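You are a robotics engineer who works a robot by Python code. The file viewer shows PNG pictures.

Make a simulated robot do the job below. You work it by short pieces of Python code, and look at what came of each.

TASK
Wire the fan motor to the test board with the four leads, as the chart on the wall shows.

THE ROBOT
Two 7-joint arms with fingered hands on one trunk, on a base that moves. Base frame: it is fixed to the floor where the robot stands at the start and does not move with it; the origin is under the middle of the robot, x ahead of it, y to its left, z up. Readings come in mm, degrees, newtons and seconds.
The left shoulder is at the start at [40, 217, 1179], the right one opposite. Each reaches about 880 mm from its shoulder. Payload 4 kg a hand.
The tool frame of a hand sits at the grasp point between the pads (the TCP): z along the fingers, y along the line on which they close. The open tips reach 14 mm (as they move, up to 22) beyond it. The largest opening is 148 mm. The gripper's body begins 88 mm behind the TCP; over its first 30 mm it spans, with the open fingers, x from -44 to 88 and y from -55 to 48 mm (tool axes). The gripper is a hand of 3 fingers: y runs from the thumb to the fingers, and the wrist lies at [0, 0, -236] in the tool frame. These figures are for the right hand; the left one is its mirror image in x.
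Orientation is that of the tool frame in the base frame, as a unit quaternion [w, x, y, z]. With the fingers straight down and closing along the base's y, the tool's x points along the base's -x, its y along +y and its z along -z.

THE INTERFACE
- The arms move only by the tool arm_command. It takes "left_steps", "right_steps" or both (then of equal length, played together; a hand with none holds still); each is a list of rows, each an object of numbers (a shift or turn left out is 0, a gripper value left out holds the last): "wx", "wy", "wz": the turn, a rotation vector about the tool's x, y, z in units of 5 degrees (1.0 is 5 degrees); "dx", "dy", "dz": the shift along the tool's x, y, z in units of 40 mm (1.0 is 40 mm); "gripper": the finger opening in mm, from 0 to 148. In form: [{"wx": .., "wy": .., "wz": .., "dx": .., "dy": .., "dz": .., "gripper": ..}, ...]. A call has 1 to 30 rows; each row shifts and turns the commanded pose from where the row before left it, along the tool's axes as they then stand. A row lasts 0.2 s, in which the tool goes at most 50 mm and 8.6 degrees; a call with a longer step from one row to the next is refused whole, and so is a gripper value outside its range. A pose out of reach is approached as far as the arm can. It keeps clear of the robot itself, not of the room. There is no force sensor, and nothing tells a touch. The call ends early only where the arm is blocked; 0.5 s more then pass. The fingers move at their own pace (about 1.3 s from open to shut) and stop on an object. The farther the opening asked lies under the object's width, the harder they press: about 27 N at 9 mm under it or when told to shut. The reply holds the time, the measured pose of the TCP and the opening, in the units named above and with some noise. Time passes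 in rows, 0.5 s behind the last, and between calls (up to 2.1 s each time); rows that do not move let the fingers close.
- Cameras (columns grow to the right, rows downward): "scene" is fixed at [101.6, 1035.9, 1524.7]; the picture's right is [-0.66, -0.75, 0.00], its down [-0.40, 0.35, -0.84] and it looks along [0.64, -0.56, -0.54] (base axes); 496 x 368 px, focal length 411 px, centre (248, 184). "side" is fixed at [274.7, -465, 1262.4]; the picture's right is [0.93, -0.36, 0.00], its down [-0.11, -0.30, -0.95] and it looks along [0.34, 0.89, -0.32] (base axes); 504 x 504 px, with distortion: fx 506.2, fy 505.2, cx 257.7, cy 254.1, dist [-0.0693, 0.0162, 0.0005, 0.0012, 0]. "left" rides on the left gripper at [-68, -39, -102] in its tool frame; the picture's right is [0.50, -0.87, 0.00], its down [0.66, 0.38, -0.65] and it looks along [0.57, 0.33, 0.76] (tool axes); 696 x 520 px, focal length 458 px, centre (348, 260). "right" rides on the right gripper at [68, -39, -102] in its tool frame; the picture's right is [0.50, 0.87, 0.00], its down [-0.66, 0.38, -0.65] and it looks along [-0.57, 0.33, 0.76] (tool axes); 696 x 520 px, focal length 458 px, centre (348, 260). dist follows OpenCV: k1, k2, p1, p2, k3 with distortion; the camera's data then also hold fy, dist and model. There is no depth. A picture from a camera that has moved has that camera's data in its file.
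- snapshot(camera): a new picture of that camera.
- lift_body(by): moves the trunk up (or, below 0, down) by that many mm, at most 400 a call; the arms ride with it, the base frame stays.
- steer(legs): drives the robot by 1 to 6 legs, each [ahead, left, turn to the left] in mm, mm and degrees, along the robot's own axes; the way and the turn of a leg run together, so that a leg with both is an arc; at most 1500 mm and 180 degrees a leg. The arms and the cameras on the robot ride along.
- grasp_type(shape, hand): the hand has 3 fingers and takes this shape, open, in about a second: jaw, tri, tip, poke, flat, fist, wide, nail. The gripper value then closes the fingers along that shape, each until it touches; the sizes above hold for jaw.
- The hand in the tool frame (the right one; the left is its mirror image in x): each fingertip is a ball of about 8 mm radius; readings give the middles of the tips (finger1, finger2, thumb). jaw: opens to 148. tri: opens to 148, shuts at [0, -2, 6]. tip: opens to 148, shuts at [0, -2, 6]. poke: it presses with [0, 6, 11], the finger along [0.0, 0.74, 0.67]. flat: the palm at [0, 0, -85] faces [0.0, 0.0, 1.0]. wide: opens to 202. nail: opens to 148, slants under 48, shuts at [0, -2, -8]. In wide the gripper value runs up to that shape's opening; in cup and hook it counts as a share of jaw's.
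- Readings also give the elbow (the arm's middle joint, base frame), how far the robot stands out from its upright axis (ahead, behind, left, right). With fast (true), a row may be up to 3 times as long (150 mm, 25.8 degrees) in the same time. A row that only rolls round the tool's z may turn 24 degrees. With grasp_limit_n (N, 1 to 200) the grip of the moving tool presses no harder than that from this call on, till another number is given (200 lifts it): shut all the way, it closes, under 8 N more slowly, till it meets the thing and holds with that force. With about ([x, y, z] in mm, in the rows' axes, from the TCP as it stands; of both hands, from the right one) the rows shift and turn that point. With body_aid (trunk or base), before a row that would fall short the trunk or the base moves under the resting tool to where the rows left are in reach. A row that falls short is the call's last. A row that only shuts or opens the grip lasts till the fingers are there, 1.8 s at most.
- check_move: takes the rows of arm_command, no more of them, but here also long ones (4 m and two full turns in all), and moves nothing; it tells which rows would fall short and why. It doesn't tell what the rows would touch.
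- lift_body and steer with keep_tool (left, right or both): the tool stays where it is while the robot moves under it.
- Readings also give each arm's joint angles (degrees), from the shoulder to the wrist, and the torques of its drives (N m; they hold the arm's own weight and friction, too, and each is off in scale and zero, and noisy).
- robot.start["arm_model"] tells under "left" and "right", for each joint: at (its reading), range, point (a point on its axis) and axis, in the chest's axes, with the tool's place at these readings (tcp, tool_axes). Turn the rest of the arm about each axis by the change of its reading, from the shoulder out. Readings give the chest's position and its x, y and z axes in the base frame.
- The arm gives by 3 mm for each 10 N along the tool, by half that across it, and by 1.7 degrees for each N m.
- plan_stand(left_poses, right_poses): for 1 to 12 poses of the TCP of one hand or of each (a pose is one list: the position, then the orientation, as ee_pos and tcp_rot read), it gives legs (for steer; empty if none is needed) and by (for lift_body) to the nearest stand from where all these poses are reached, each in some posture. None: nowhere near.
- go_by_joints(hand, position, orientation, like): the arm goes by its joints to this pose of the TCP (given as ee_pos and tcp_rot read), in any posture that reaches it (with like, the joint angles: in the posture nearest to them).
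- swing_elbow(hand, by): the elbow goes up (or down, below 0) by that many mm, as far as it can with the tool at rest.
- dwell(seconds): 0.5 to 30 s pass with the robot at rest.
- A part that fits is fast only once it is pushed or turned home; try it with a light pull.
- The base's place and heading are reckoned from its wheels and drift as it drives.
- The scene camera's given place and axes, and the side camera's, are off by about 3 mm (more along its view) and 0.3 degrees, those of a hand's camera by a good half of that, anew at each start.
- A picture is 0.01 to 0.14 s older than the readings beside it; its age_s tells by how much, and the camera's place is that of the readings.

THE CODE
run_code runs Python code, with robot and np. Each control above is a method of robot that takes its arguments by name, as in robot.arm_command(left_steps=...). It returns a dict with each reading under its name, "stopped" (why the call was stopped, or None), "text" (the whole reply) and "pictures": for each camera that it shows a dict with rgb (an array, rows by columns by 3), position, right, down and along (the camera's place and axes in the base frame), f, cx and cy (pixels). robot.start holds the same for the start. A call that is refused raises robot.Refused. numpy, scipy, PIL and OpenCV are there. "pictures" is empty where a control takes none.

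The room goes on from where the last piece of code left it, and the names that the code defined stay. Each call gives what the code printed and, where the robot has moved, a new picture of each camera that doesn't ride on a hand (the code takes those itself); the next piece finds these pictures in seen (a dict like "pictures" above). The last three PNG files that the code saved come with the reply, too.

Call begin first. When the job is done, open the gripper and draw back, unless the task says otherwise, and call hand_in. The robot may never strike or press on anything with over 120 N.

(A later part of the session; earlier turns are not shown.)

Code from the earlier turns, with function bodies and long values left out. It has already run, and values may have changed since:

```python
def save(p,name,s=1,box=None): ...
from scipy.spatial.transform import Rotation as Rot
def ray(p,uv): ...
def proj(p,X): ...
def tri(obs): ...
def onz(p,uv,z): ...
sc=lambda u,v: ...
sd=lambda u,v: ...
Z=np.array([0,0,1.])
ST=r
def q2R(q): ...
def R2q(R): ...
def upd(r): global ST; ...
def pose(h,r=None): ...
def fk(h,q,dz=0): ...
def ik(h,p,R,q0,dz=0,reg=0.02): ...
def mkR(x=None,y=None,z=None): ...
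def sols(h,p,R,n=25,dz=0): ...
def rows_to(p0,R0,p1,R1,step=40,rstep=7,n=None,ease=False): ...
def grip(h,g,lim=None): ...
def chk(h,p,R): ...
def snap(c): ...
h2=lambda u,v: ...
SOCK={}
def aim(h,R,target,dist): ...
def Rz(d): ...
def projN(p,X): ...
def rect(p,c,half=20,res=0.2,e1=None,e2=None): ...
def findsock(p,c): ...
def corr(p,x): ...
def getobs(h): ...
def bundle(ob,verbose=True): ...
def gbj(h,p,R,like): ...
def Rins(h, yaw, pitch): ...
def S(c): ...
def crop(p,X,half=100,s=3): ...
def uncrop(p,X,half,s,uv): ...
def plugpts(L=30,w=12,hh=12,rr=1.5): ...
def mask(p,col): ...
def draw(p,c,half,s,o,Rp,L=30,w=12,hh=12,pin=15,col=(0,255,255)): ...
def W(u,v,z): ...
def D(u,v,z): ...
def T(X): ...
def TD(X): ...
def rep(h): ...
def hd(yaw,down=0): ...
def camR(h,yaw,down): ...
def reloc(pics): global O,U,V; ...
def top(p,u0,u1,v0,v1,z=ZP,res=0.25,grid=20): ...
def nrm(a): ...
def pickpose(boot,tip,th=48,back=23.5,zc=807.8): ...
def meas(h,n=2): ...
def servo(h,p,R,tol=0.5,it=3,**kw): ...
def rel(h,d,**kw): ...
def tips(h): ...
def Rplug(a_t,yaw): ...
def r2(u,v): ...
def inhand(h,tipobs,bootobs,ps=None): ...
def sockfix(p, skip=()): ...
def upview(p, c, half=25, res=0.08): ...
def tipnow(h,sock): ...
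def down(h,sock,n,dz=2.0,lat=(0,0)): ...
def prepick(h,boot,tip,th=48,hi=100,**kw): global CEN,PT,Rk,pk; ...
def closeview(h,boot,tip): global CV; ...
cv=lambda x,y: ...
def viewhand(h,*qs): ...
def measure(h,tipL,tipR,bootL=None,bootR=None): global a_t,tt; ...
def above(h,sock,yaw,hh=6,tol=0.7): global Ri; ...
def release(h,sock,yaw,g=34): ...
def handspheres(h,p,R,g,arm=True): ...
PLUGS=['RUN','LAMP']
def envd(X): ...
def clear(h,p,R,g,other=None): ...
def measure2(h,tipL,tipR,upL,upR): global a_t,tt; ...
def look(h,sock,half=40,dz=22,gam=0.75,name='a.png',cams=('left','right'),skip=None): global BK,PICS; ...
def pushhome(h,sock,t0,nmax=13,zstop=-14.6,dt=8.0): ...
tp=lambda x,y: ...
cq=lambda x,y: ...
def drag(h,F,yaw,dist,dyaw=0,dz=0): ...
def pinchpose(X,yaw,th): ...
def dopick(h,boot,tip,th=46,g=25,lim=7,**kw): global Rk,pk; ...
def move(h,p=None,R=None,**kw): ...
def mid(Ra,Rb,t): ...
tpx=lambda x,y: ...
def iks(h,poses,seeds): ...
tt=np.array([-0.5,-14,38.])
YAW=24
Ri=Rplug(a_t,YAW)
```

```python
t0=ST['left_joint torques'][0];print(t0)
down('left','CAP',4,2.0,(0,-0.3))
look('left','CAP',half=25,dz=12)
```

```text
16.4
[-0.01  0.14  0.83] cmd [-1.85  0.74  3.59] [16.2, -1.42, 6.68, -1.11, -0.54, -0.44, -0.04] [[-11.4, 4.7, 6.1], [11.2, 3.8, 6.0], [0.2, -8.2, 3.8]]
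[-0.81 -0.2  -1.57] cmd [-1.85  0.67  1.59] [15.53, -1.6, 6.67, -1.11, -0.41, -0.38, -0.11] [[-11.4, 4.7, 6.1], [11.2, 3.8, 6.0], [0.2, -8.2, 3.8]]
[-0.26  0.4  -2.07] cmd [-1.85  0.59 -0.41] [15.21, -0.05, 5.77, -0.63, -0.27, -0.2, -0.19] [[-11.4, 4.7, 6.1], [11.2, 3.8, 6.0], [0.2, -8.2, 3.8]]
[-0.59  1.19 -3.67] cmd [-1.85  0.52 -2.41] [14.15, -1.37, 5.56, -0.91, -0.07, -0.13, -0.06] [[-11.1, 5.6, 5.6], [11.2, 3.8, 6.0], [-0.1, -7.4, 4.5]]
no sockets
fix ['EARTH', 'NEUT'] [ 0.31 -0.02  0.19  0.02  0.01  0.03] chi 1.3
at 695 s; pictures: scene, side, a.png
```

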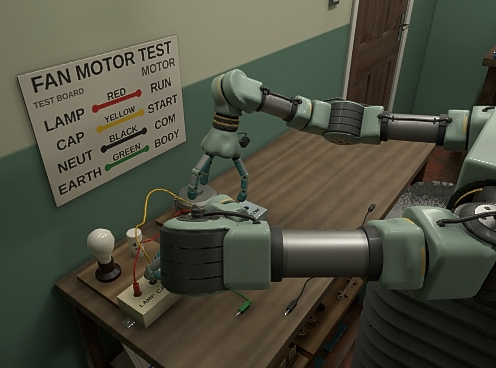

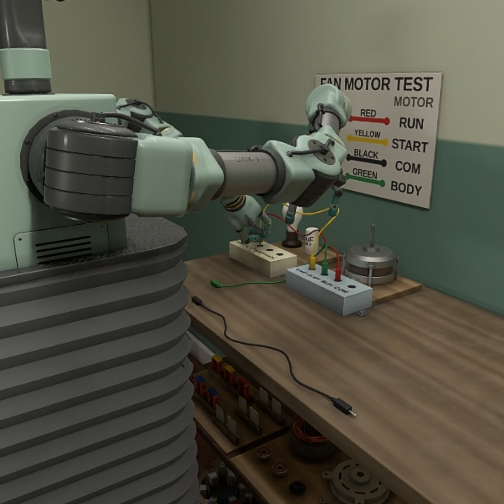

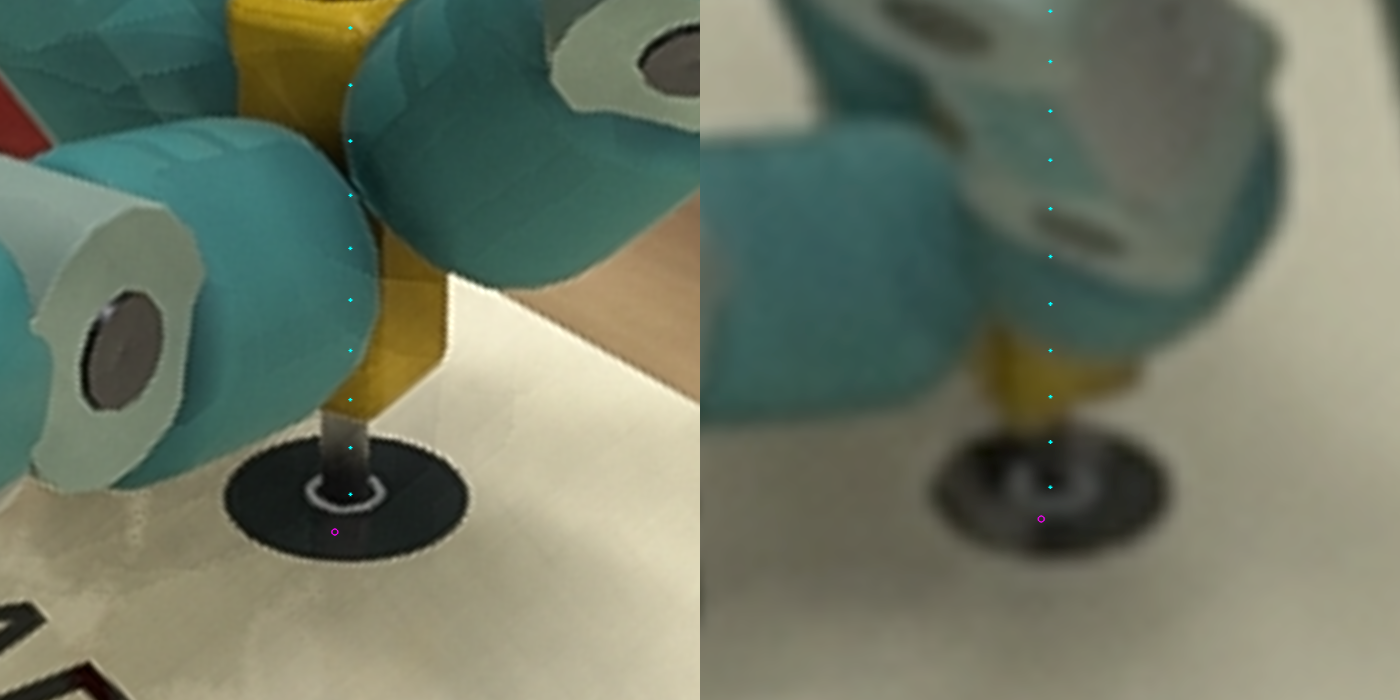

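```python
down('left','CAP',1,2.0)
grip('left',0,20)
pushhome('left','CAP',t0)
look('left','CAP',half=28,dz=16)
```

```text
[-0.34 -0.69 -6.1 ] cmd [-1.85  0.52 -4.41] [14.39, -1.16, 5.57, -0.46, -0.13, -0.27, -0.07] [[-11.1, 5.6, 5.6], [11.2, 3.8, 6.0], [-0.1, -7.4, 4.5]]
left open 7.3 [[-10.6, 3.6, 4.5], [11.3, 3.4, 5.2], [-0.8, -5.3, 2.3]]
[-0.48  0.06 -6.9 ] cmd [-1.85  0.52 -6.41] [14.42, -1.51, 5.69, -1.18, -0.14, -0.03, -0.12] [[-10.6, 3.6, 4.5], [11.3, 3.4, 5.2], [-0.8, -5.3, 2.3]]
[-0.55  0.05 -7.07] cmd [-1.85  0.52 -8.41] [12.86, -0.4, 5.39, -0.86, 0.1, 0.17, -0.04] [[-10.6, 3.6, 4.5], [11.3, 3.4, 5.2], [-0.8, -5.3, 2.3]]
[-1.23  1.06 -9.04] cmd [ -1.85   0.52 -10.41] [11.41, -1.91, 4.8, -0.86, 0.56, 0.43, -0.07] [[-10.6, 5.0, 4.7], [11.3, 3.4, 5.2], [-0.8, -5.3, 2.3]]
[-0.93  0.93 -9.21] cmd [ -1.85   0.52 -12.41] [10.63, -1.15, 4.0, -0.98, 0.54, 0.68, -0.02] [[-10.6, 5.0, 4.7], [10.6, 5.1, 4.6], [-0.8, -5.3, 2.3]]
[ -0.44  -0.27 -10.69] cmd [ -1.85   0.52 -14.41] [9.81, -0.58, 3.18, -0.34, 0.85, 0.7, -0.06] [[-10.6, 5.0, 4.7], [10.6, 5.1, 4.6], [-0.8, -5.3, 2.3]]
[ -0.34  -0.29 -10.89] cmd [ -1.85   0.52 -16.41] [9.49, -1.85, 3.37, -1.16, 0.82, 0.81, -0.09] [[-10.6, 5.0, 4.7], [10.6, 5.1, 4.6], [-0.8, -5.3, 2.3]]
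[ -1.24  -0.74 -14.89] cmd [ -1.85   0.52 -18.41] [9.94, -1.9, 3.23, 0.48, 0.96, 0.92, -0.07] [[-10.6, 5.0, 4.7], [10.6, 5.1, 4.6], [0.4, -4.8, 2.5]]
fix ['NEUT'] [ 1.56 -0.79 -0.31  0.05  0.08  0.04] chi 9.9
fix ['EARTH', 'NEUT'] [ 0.58  0.16  0.12 -0.03  0.04  0.05] chi 2.4
at 701 s; pictures: scene, side, a.png
```

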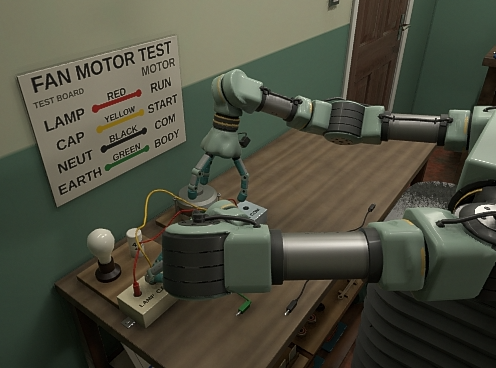

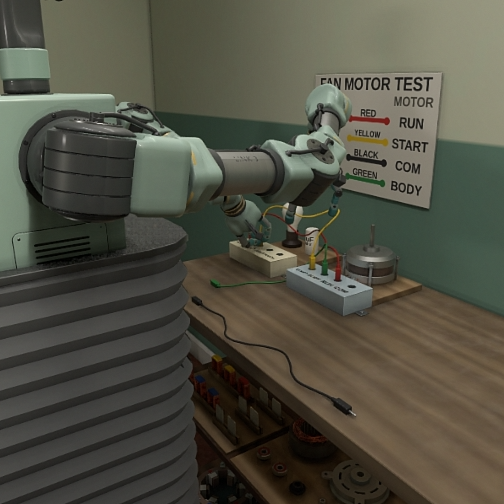

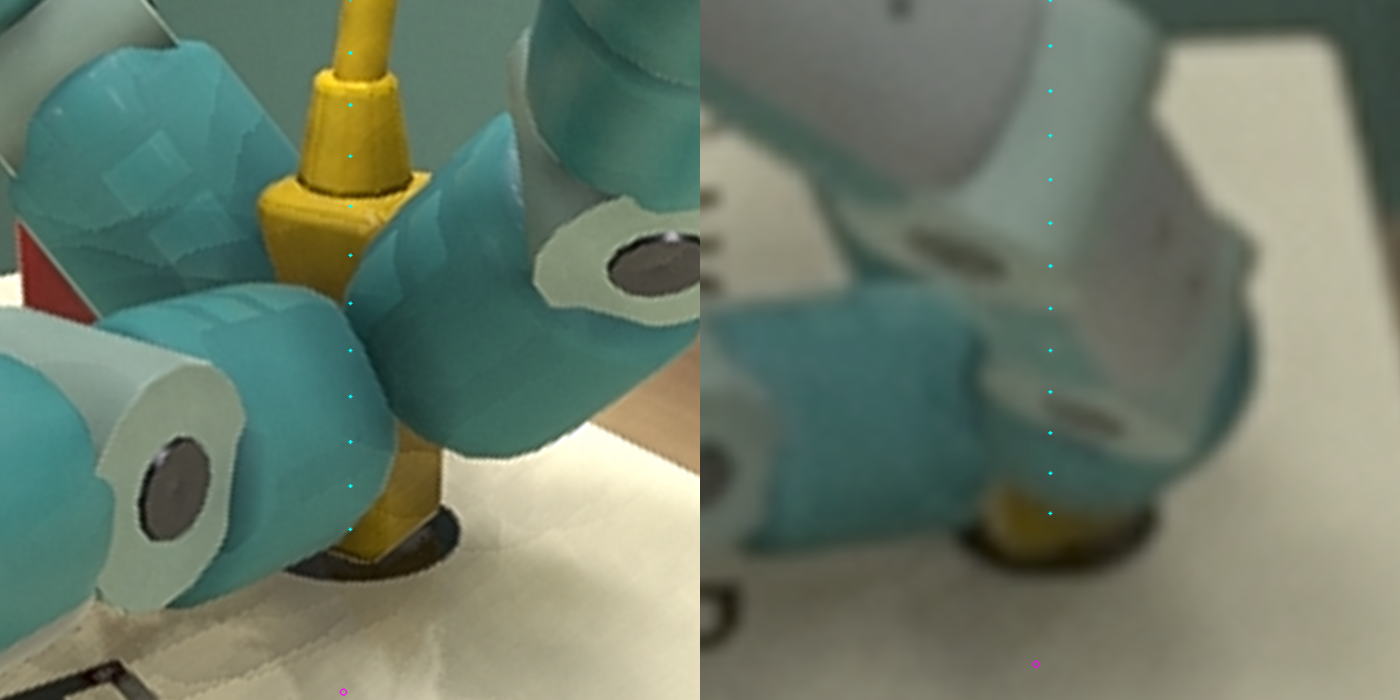

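```python
down('left','CAP',1,2.0)
release('left','CAP',YAW,g=30);PLUGS.append('CAP')
grip('left',70,200)
look('left','CAP',half=28,dz=16,skip=());save(PICS[1]['rgb'][::-1,::-1],'b.png',2)
```

```text
[ -1.32  -0.76 -15.07] cmd [ -1.85   0.52 -20.41] [8.54, -2.08, 3.09, 0.1, 1.21, 1.03, -0.03] [[-10.6, 5.0, 4.7], [10.6, 5.1, 4.6], [0.4, -4.8, 2.5]]
left open 31.1 [[-20.6, 10.1, 5.8], [19.6, 11.1, 5.7], [0.1, -19.4, 4.1]]
left t 707.3 T [850.1 548.8 907.5] err [ 2.4  0.1 -0.8] [ 0.1  0.  -0.1] open 30.3 q [  99   44 -121  119   66  -93  138] elb [ 601.  714. 1201.] stop None
left open 69.4 [[-36.6, 21.0, 5.7], [36.8, 22.8, 5.7], [-0.6, -42.9, 5.9]]
no sockets
fix ['EARTH', 'NEUT'] [ 0.51  0.44  0.17 -0.06  0.1   0.  ] chi 2.9
at 708 s; pictures: scene, side, a.png, b.png
```

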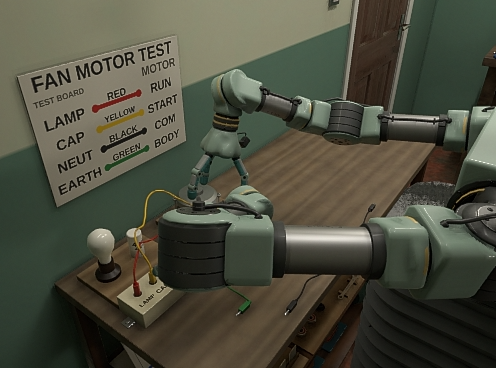

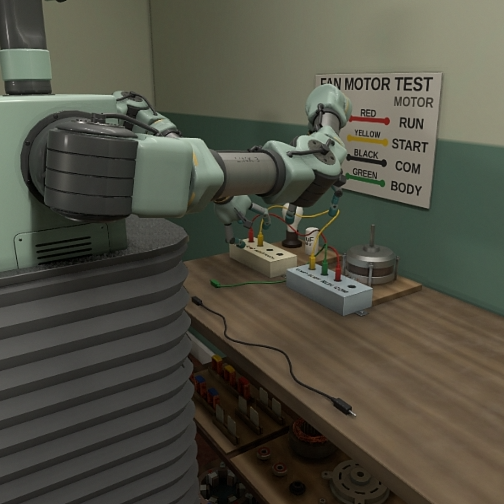

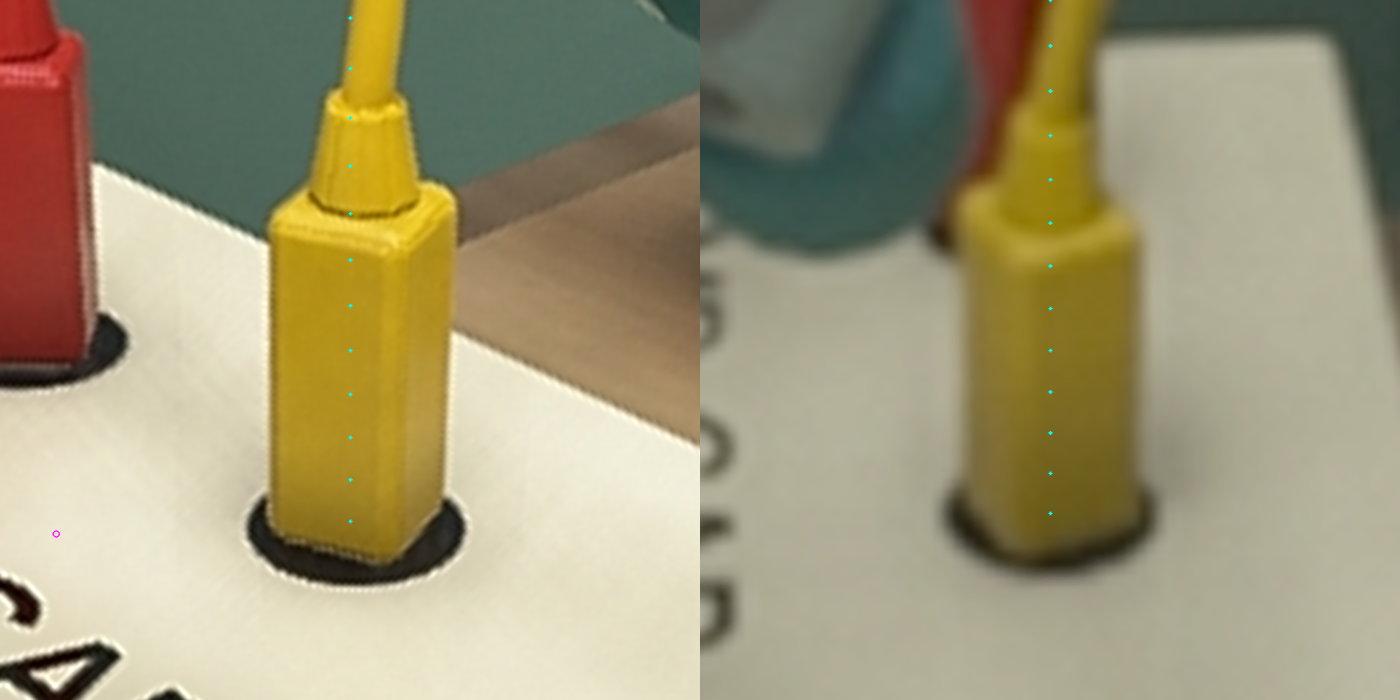

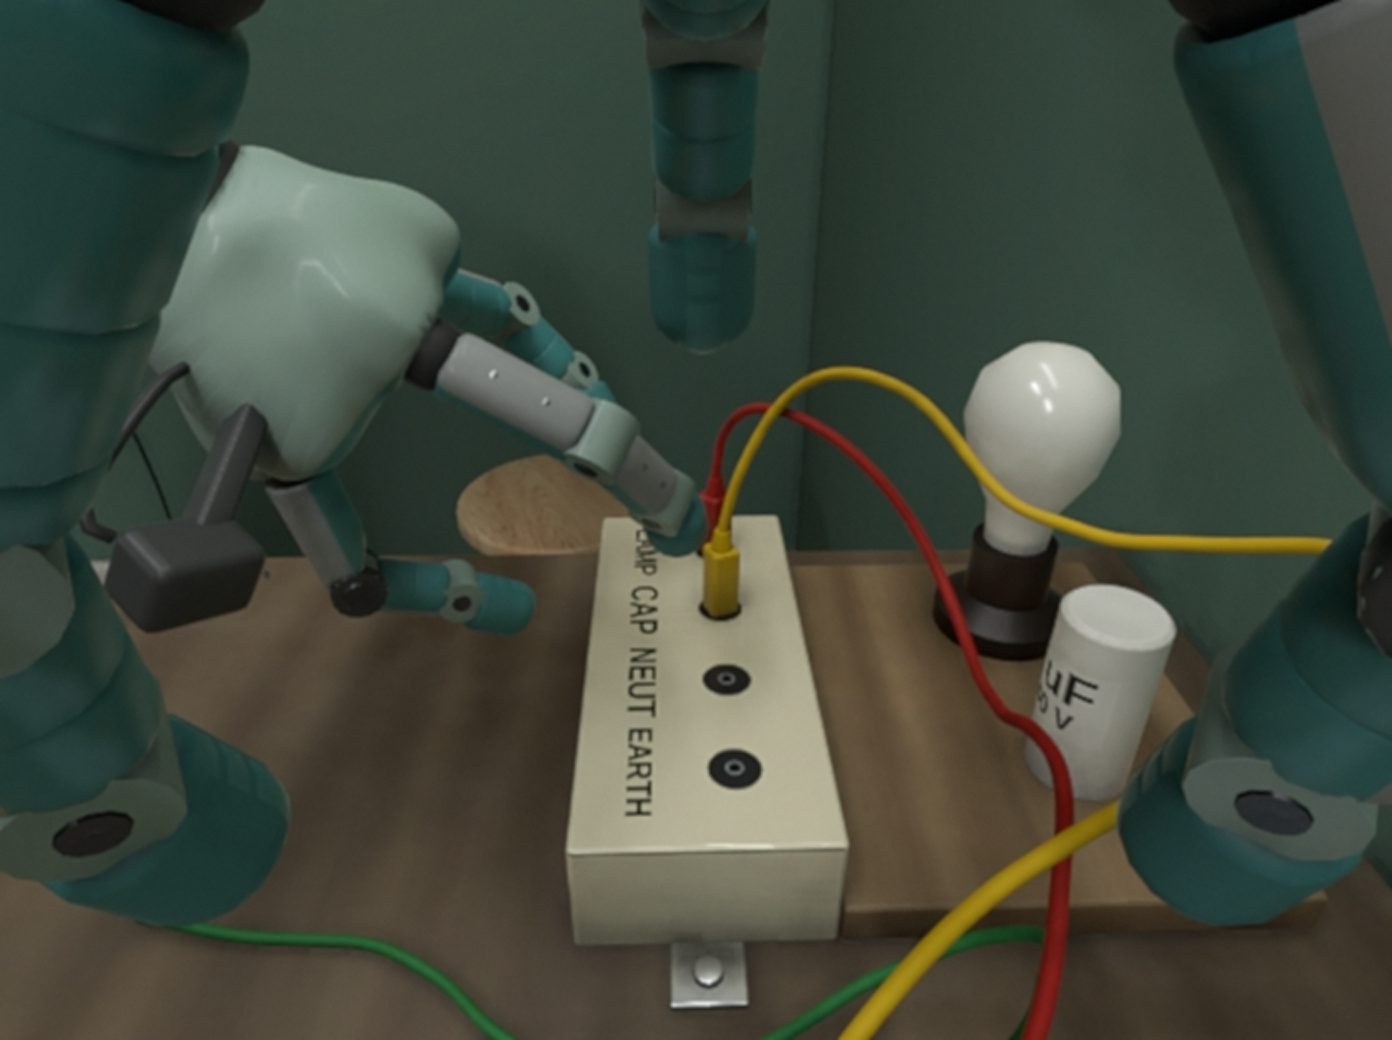

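```python
rel('right',D(-30,-20,70),step=20);move('right',W(760,120,1060),camR('right',60,45))
rel('left',D(-50,0,70),step=20)
b_,t_=tpx(568,685),tpx(421,681);print(b_,t_)
pk,Rk=pickpose(b_,t_,47)
move('left',W(730,520,1000),mkR(x=hd(50),z=-Z),g=36)
chk('left',pk+Z*90,Rk)
q=prepick('left',b_,t_,th=47,hi=90);save(q,'b.png',1.5)
```

```text
right t 709.6 T [ 854.6  349.9 1062.4] err [-0.9 -0.9  0.6] [-0.1 -0.3  0.1] open 117.7 q [  85   -1  -53   63  122 -129  -42] elb [ 682.   80. 1160.] stop None
right t 712.3 T [ 758.7  118.8 1060.8] err [-1.3 -1.2  0.8] [ 0.2 -0.2  0.2] open 117.7 q [  95   35  -74  105  145 -129   -2] elb [ 638. -141. 1215.] stop None
left t 713.8 T [799.8 546.9 974.7] err [ 2.1 -1.8 -3.6] [ 0.1 -0.1  0. ] open 69.4 q [ 109   47 -121  132   78 -102  144] elb [ 575.  733. 1248.] stop None
(710.25, 461.20000000000005) (711.65, 512.65)
left t 717.1 T [730.3 518.1 998.5] err [ 0.3 -1.9 -1.5] [-0.1 -0.   0.3] open 36.7 q [ 115   49 -114  113  132  -96   48] elb [ 560.  737. 1278.] stop None
every row is in reach
left fingertips at the last pose, as now bent (base frame): [[568.0, 613.0, 891.0], [612.0, 622.0, 891.0], [585.0, 643.0, 920.0]]
left t 719.8 T [710.8 474.6 905.4] err [ 0.2 -1.9 -2.3] [ 0.2 -0.2 -0. ] open 36.7 q [ 104    9 -131  107  134 -118   40] elb [ 677.  510. 1250.] stop None
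left t 721.8 T [710.9 475.1 837.8] err [ 0.3 -1.4 -3.9] [ 0.2 -0.1  0.1] open 36.7 q [  94    8 -133  102  126 -117   41] elb [ 686.  509. 1190.] stop None
at 722 s; pictures: scene, side, a.png, b.png
```

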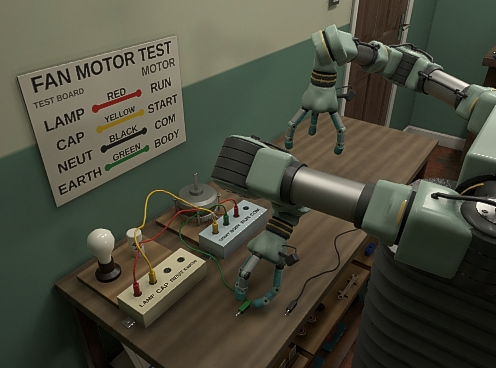

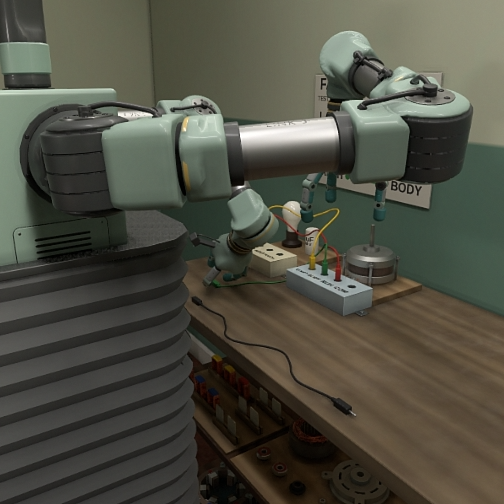

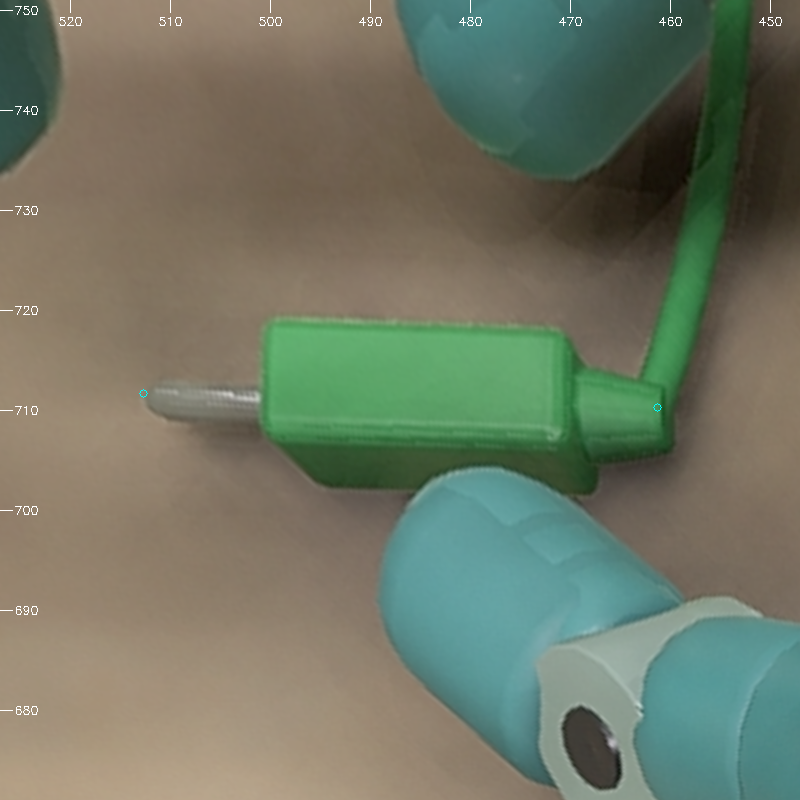

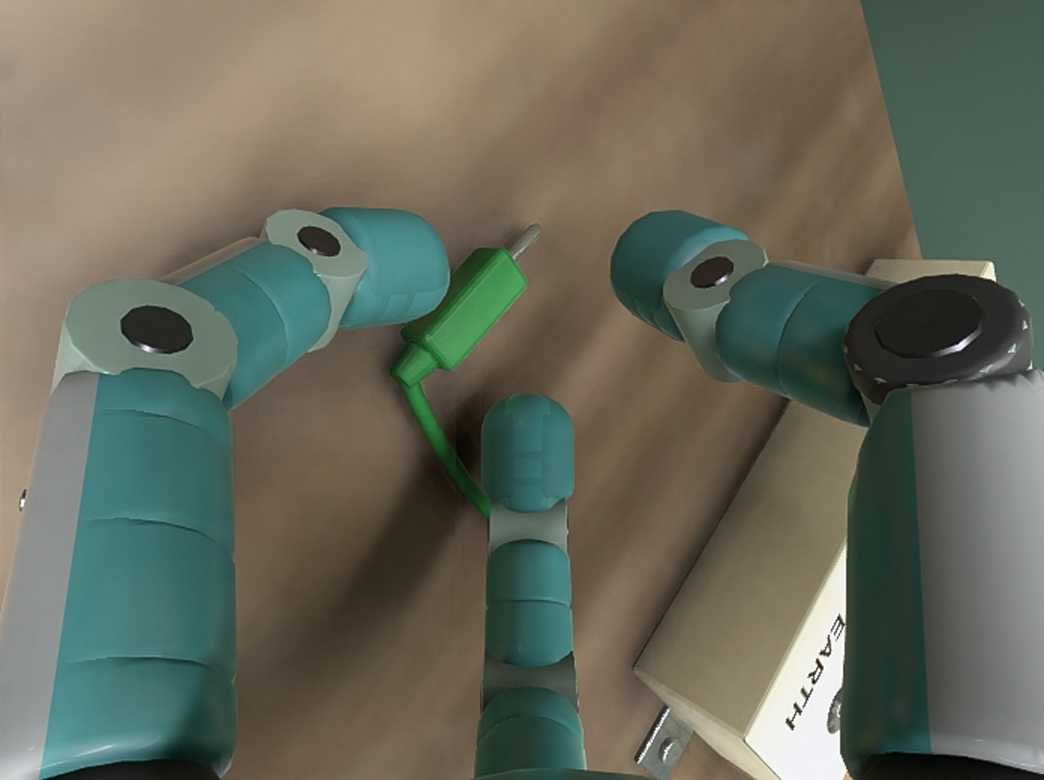

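```python
dopick('left',cv(670,416),cv(146,400),th=47,lim=8)
save(S('left'),'b.png',1.5)
```

```text
left open 24.3 [[-15.9, 9.6, 4.6], [16.4, 9.1, 5.5], [-0.2, -18.6, 5.8]]
left t 724.9 T [708.9 475.8 834.9] err [-0.8 -1.3 -3.8] [ 0.2  0.1 -0.2] open 24.9 q [  94    8 -132  102  125 -117   41] elb [ 685.  510. 1186.] stop None
servo left 1 res [-0.7  -0.28 -0.14] [-0.12 -0.11  0.19] q [  93    8 -133  101  124 -116   41] elb [ 685.  513. 1178.]
[-0.69 -0.69  4.16] [810.53 810.66] [16.91, -0.5, 4.68, -0.94, 0.08, -0.53, -0.11]
[0.82 0.09 1.46] [807.83 807.96] [16.82, -0.3, 4.75, -0.85, 0.02, -0.5, -0.18]
[ 0.36 -1.03  2.46] [810.73 808.96] [16.83, 0.28, 4.52, -1.14, 0.02, -0.43, -0.12]
[ 1.56 -0.69  0.76] [809.03 808.67] [14.79, 0.15, 4.04, -1.49, -0.15, -0.04, -0.2]
[-0.14 -1.43  0.36] [808.96 808.43] [12.85, 0.5, 3.88, -0.56, 0.08, 0.62, -0.12]
left open 6.8 [[-11.6, 4.4, 6.4], [12.4, 4.2, 6.1], [-0.2, -7.8, 6.0]]
[-0.23 -0.9  -1.44] [808.66 809.13 817.91] [15.15, -0.22, 4.26, -0.4, 0.43, 0.02, -0.14]
[-0.09 -0.31 -3.14] [807.77 807.41 817.29] [[-12.0, 4.7, 4.9], [12.4, 4.2, 6.1], [0.5, -9.4, 6.1]] [13.24, -0.1, 3.74, 0.06, 0.28, 0.42, -0.08]
[-0.84  1.39  1.66] [813.35 812.16 820.08] [[-10.5, 3.8, 4.8], [12.4, 4.2, 6.1], [0.5, -5.7, 5.1]] [17.74, 0.02, 4.87, -0.28, 0.16, -0.58, -0.09]
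left t 737.2 T [709.  478.3 851.9] err [ 0.1  0.7 -2.1] [-0.   0.1  0.2] open 5.1 q [  95    9 -132  103  126 -118   42] elb [ 684.  515. 1199.] stop None
[[-10.7, 4.6, 5.7], [12.4, 4.2, 6.1], [0.5, -5.7, 5.1]]
at 737 s; pictures: scene, side, a.png, b.png
```

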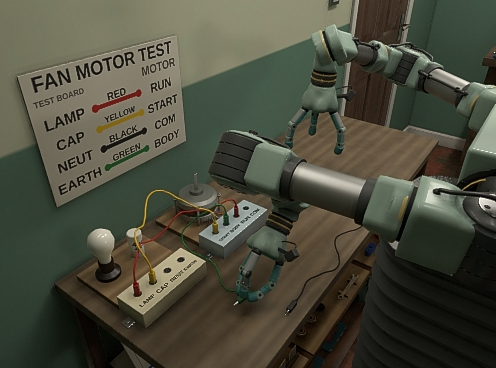

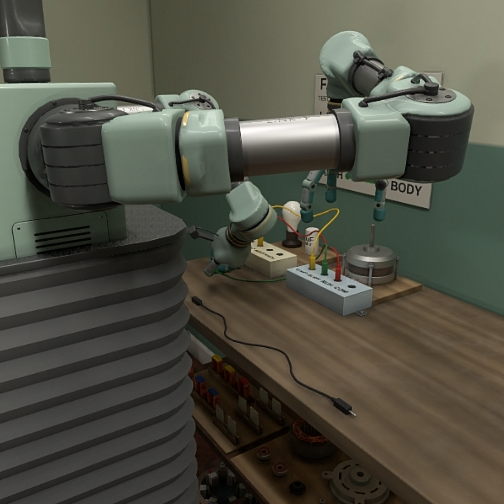

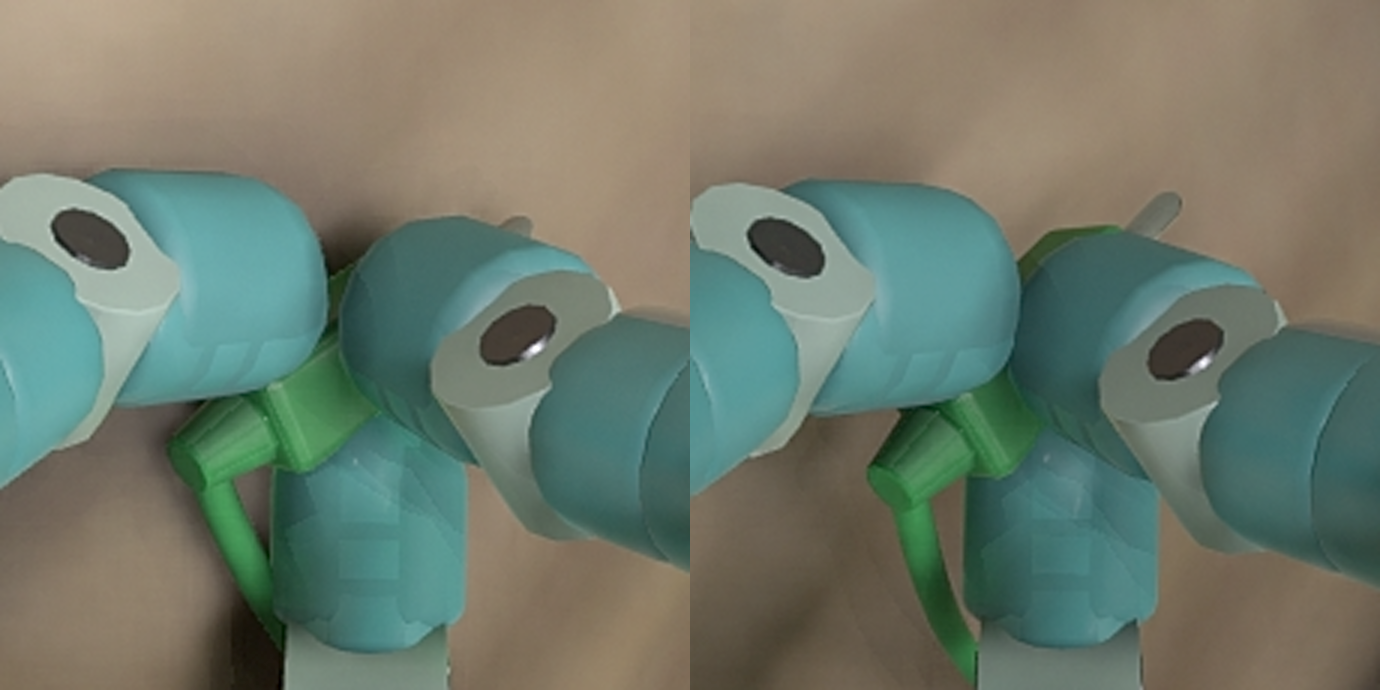

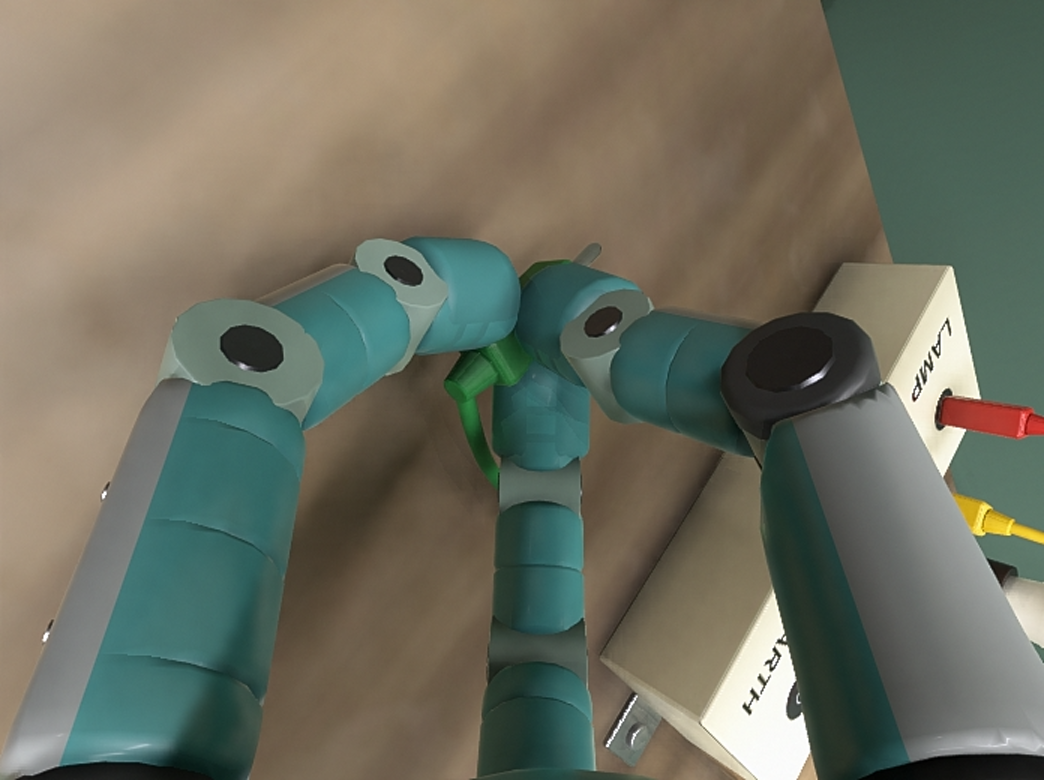

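```python
print(tips('left'))
p=S('left'); save(p['rgb'],'a.png',2)
p=S('scene'); save(p['rgb'],'b.png',2)
p=S('side'); save(p['rgb'],'c.png',2)
print(T(pose('left')[0]), T(pose('right')[0]))
```

```text
[[698.32 479.62 844.65]
 [721.43 479.54 844.66]
 [709.71 485.9  852.58]]
[709.  478.3 851.9] [ 758.44  117.54 1058.8 ]
at 737 s; pictures: a.png, b.png, c.png
```

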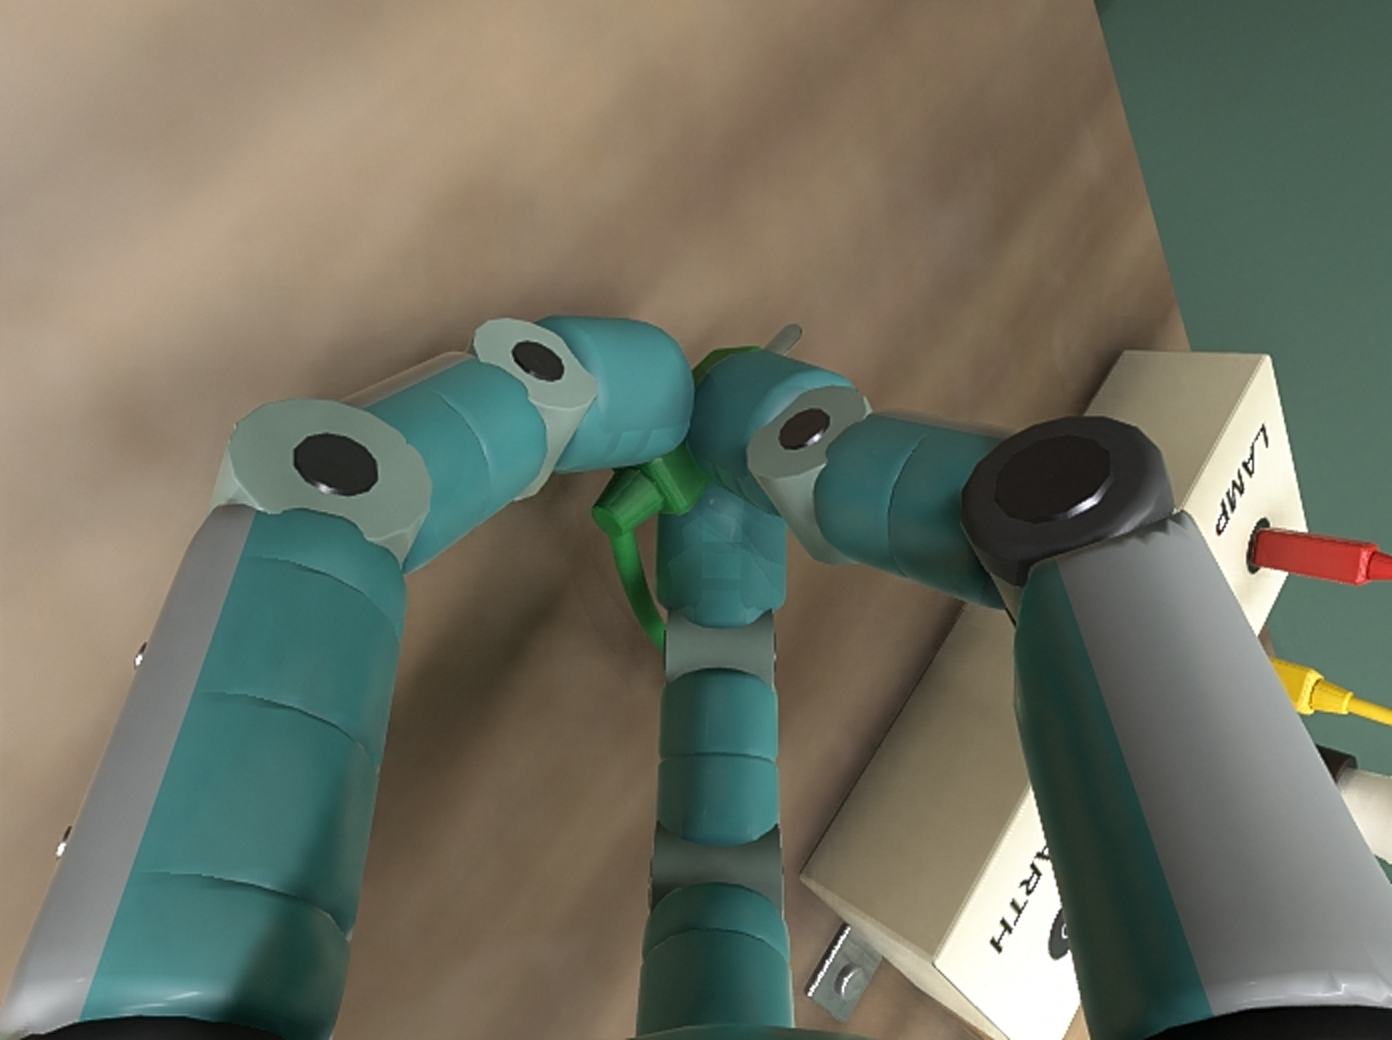

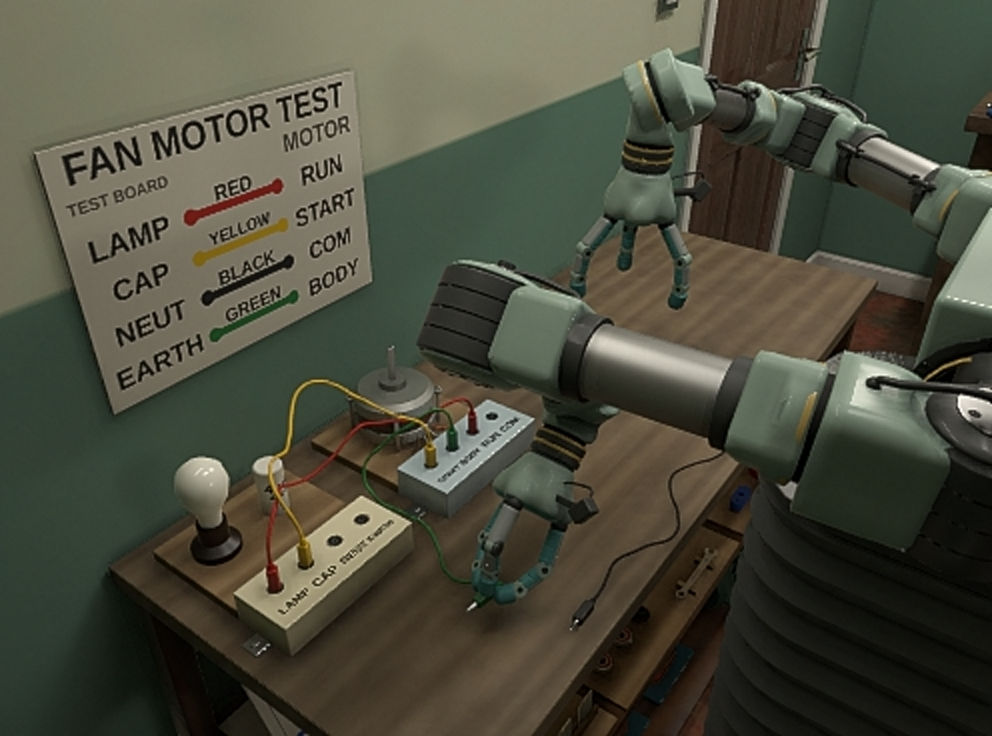

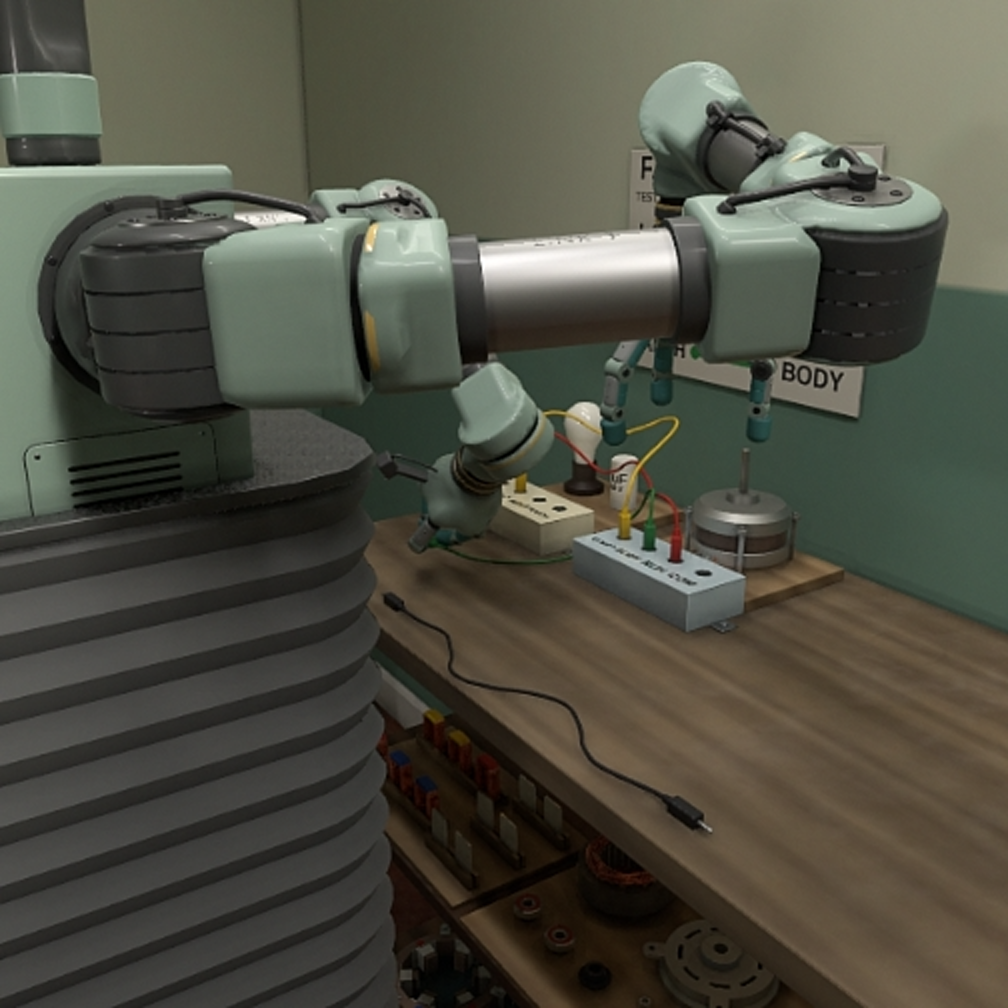

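```python
tt=np.array([0,-18,36.]);a_t=nrm([0,-.7,.7])
Ri=Rplug(a_t,-45)
print(TD(Ri[:,2]),TD(Ri[:,1]),TD(Rk[:,2]),TD(Rk[:,1]))
print(np.degrees(Rot.from_matrix(Ri@Rk.T).magnitude()))
for t in (0.33,0.66,1):
    print(t,TD(mid(Rk,Ri,t)[:,2]),TD(mid(Rk,Ri,t)@a_t))
print(chk('left',SOCK['EARTH']+Z*22-Ri@tt,Ri))
```

```text
[ 0.5  -0.5  -0.71] [ 0.5  -0.5   0.71] [ 0.02  0.73 -0.68] [-0.02 -0.68 -0.73]
100.76656444248984
0.33 [ 0.08  0.32 -0.94] [-0.13  0.88 -0.46]
0.66 [ 0.25 -0.14 -0.96] [-0.14  0.51 -0.85]
1 [ 0.5  -0.5  -0.71] [-0.  0. -1.]
every row is in reach
left fingertips at the last pose, as now bent (base frame): [[764.0, 665.0, 901.0], [777.0, 685.0, 899.0], [763.0, 678.0, 893.0]]
None
at 737 s; pictures: scene, side
```

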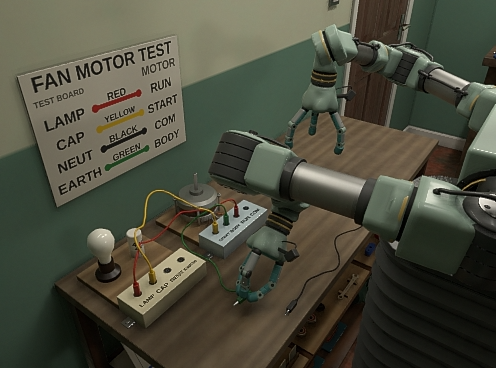

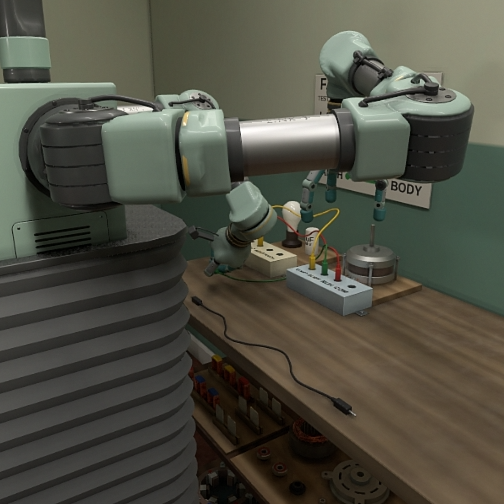

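```python
h='left';sock='EARTH';YAW=-45
move(h,W(715,480,890),Rk,step=15);print(ST[h+'_fingertips'])
move(h,W(745,490,915),mid(Rk,Ri,0.5),step=15,rstep=5);print(ST[h+'_fingertips'])
move(h,W(800,495,925),Ri,step=15,rstep=5);print(ST[h+'_fingertips'])
pl=SOCK[sock]+Z*22-Ri@tt
clear(h,pl,Ri,12)
Rr=camR('right',88,30);pr=aim('right',Rr,SOCK[sock]+Z*25,370)+Z*20
clear('right',pr,Rr,118,other=(h,pl,Ri,12))
p=S('left'); save(p['rgb'],'a.png',1.5)
p=S('scene'); save(p['rgb'],'b.png',2.5)
```

```text
left t 738.3 T [716.3 479.4 887. ] err [ 1.3 -0.6 -3. ] [-0.2  0.1  0.1] open 5.1 q [ 100   10 -131  105  130 -118   40] elb [ 681.  520. 1232.] stop None
[[-10.7, 4.6, 5.7], [12.4, 4.2, 6.1], [0.5, -5.7, 5.1]]
left t 741.1 T [745.8 490.6 911.6] err [ 0.8  0.6 -3.4] [ 0.1 -0.1  0.2] open 5.1 q [  98   45 -109  119  106  -92   35] elb [ 597.  719. 1215.] stop None
[[-10.7, 4.6, 5.7], [12.4, 4.2, 6.1], [0.5, -5.7, 5.1]]
left t 744.5 T [800.7 496.5 920.9] err [ 0.7  1.5 -4.1] [ 0.1 -0.1  0.1] open 5.0 q [ 76  67 -91 117  81 -41  21] elb [ 484.  805. 1147.] stop None
[[-10.8, 4.4, 5.1], [12.0, 3.4, 6.4], [-0.1, -4.9, 4.9]]
left [894. 492. 904.] {'box2': (31.2, 'f-90'), 'CAP': (47.8, 'f-90')}
right [ 896.  271. 1004.] {}
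at 745 s; pictures: scene, side, a.png, b.png
```

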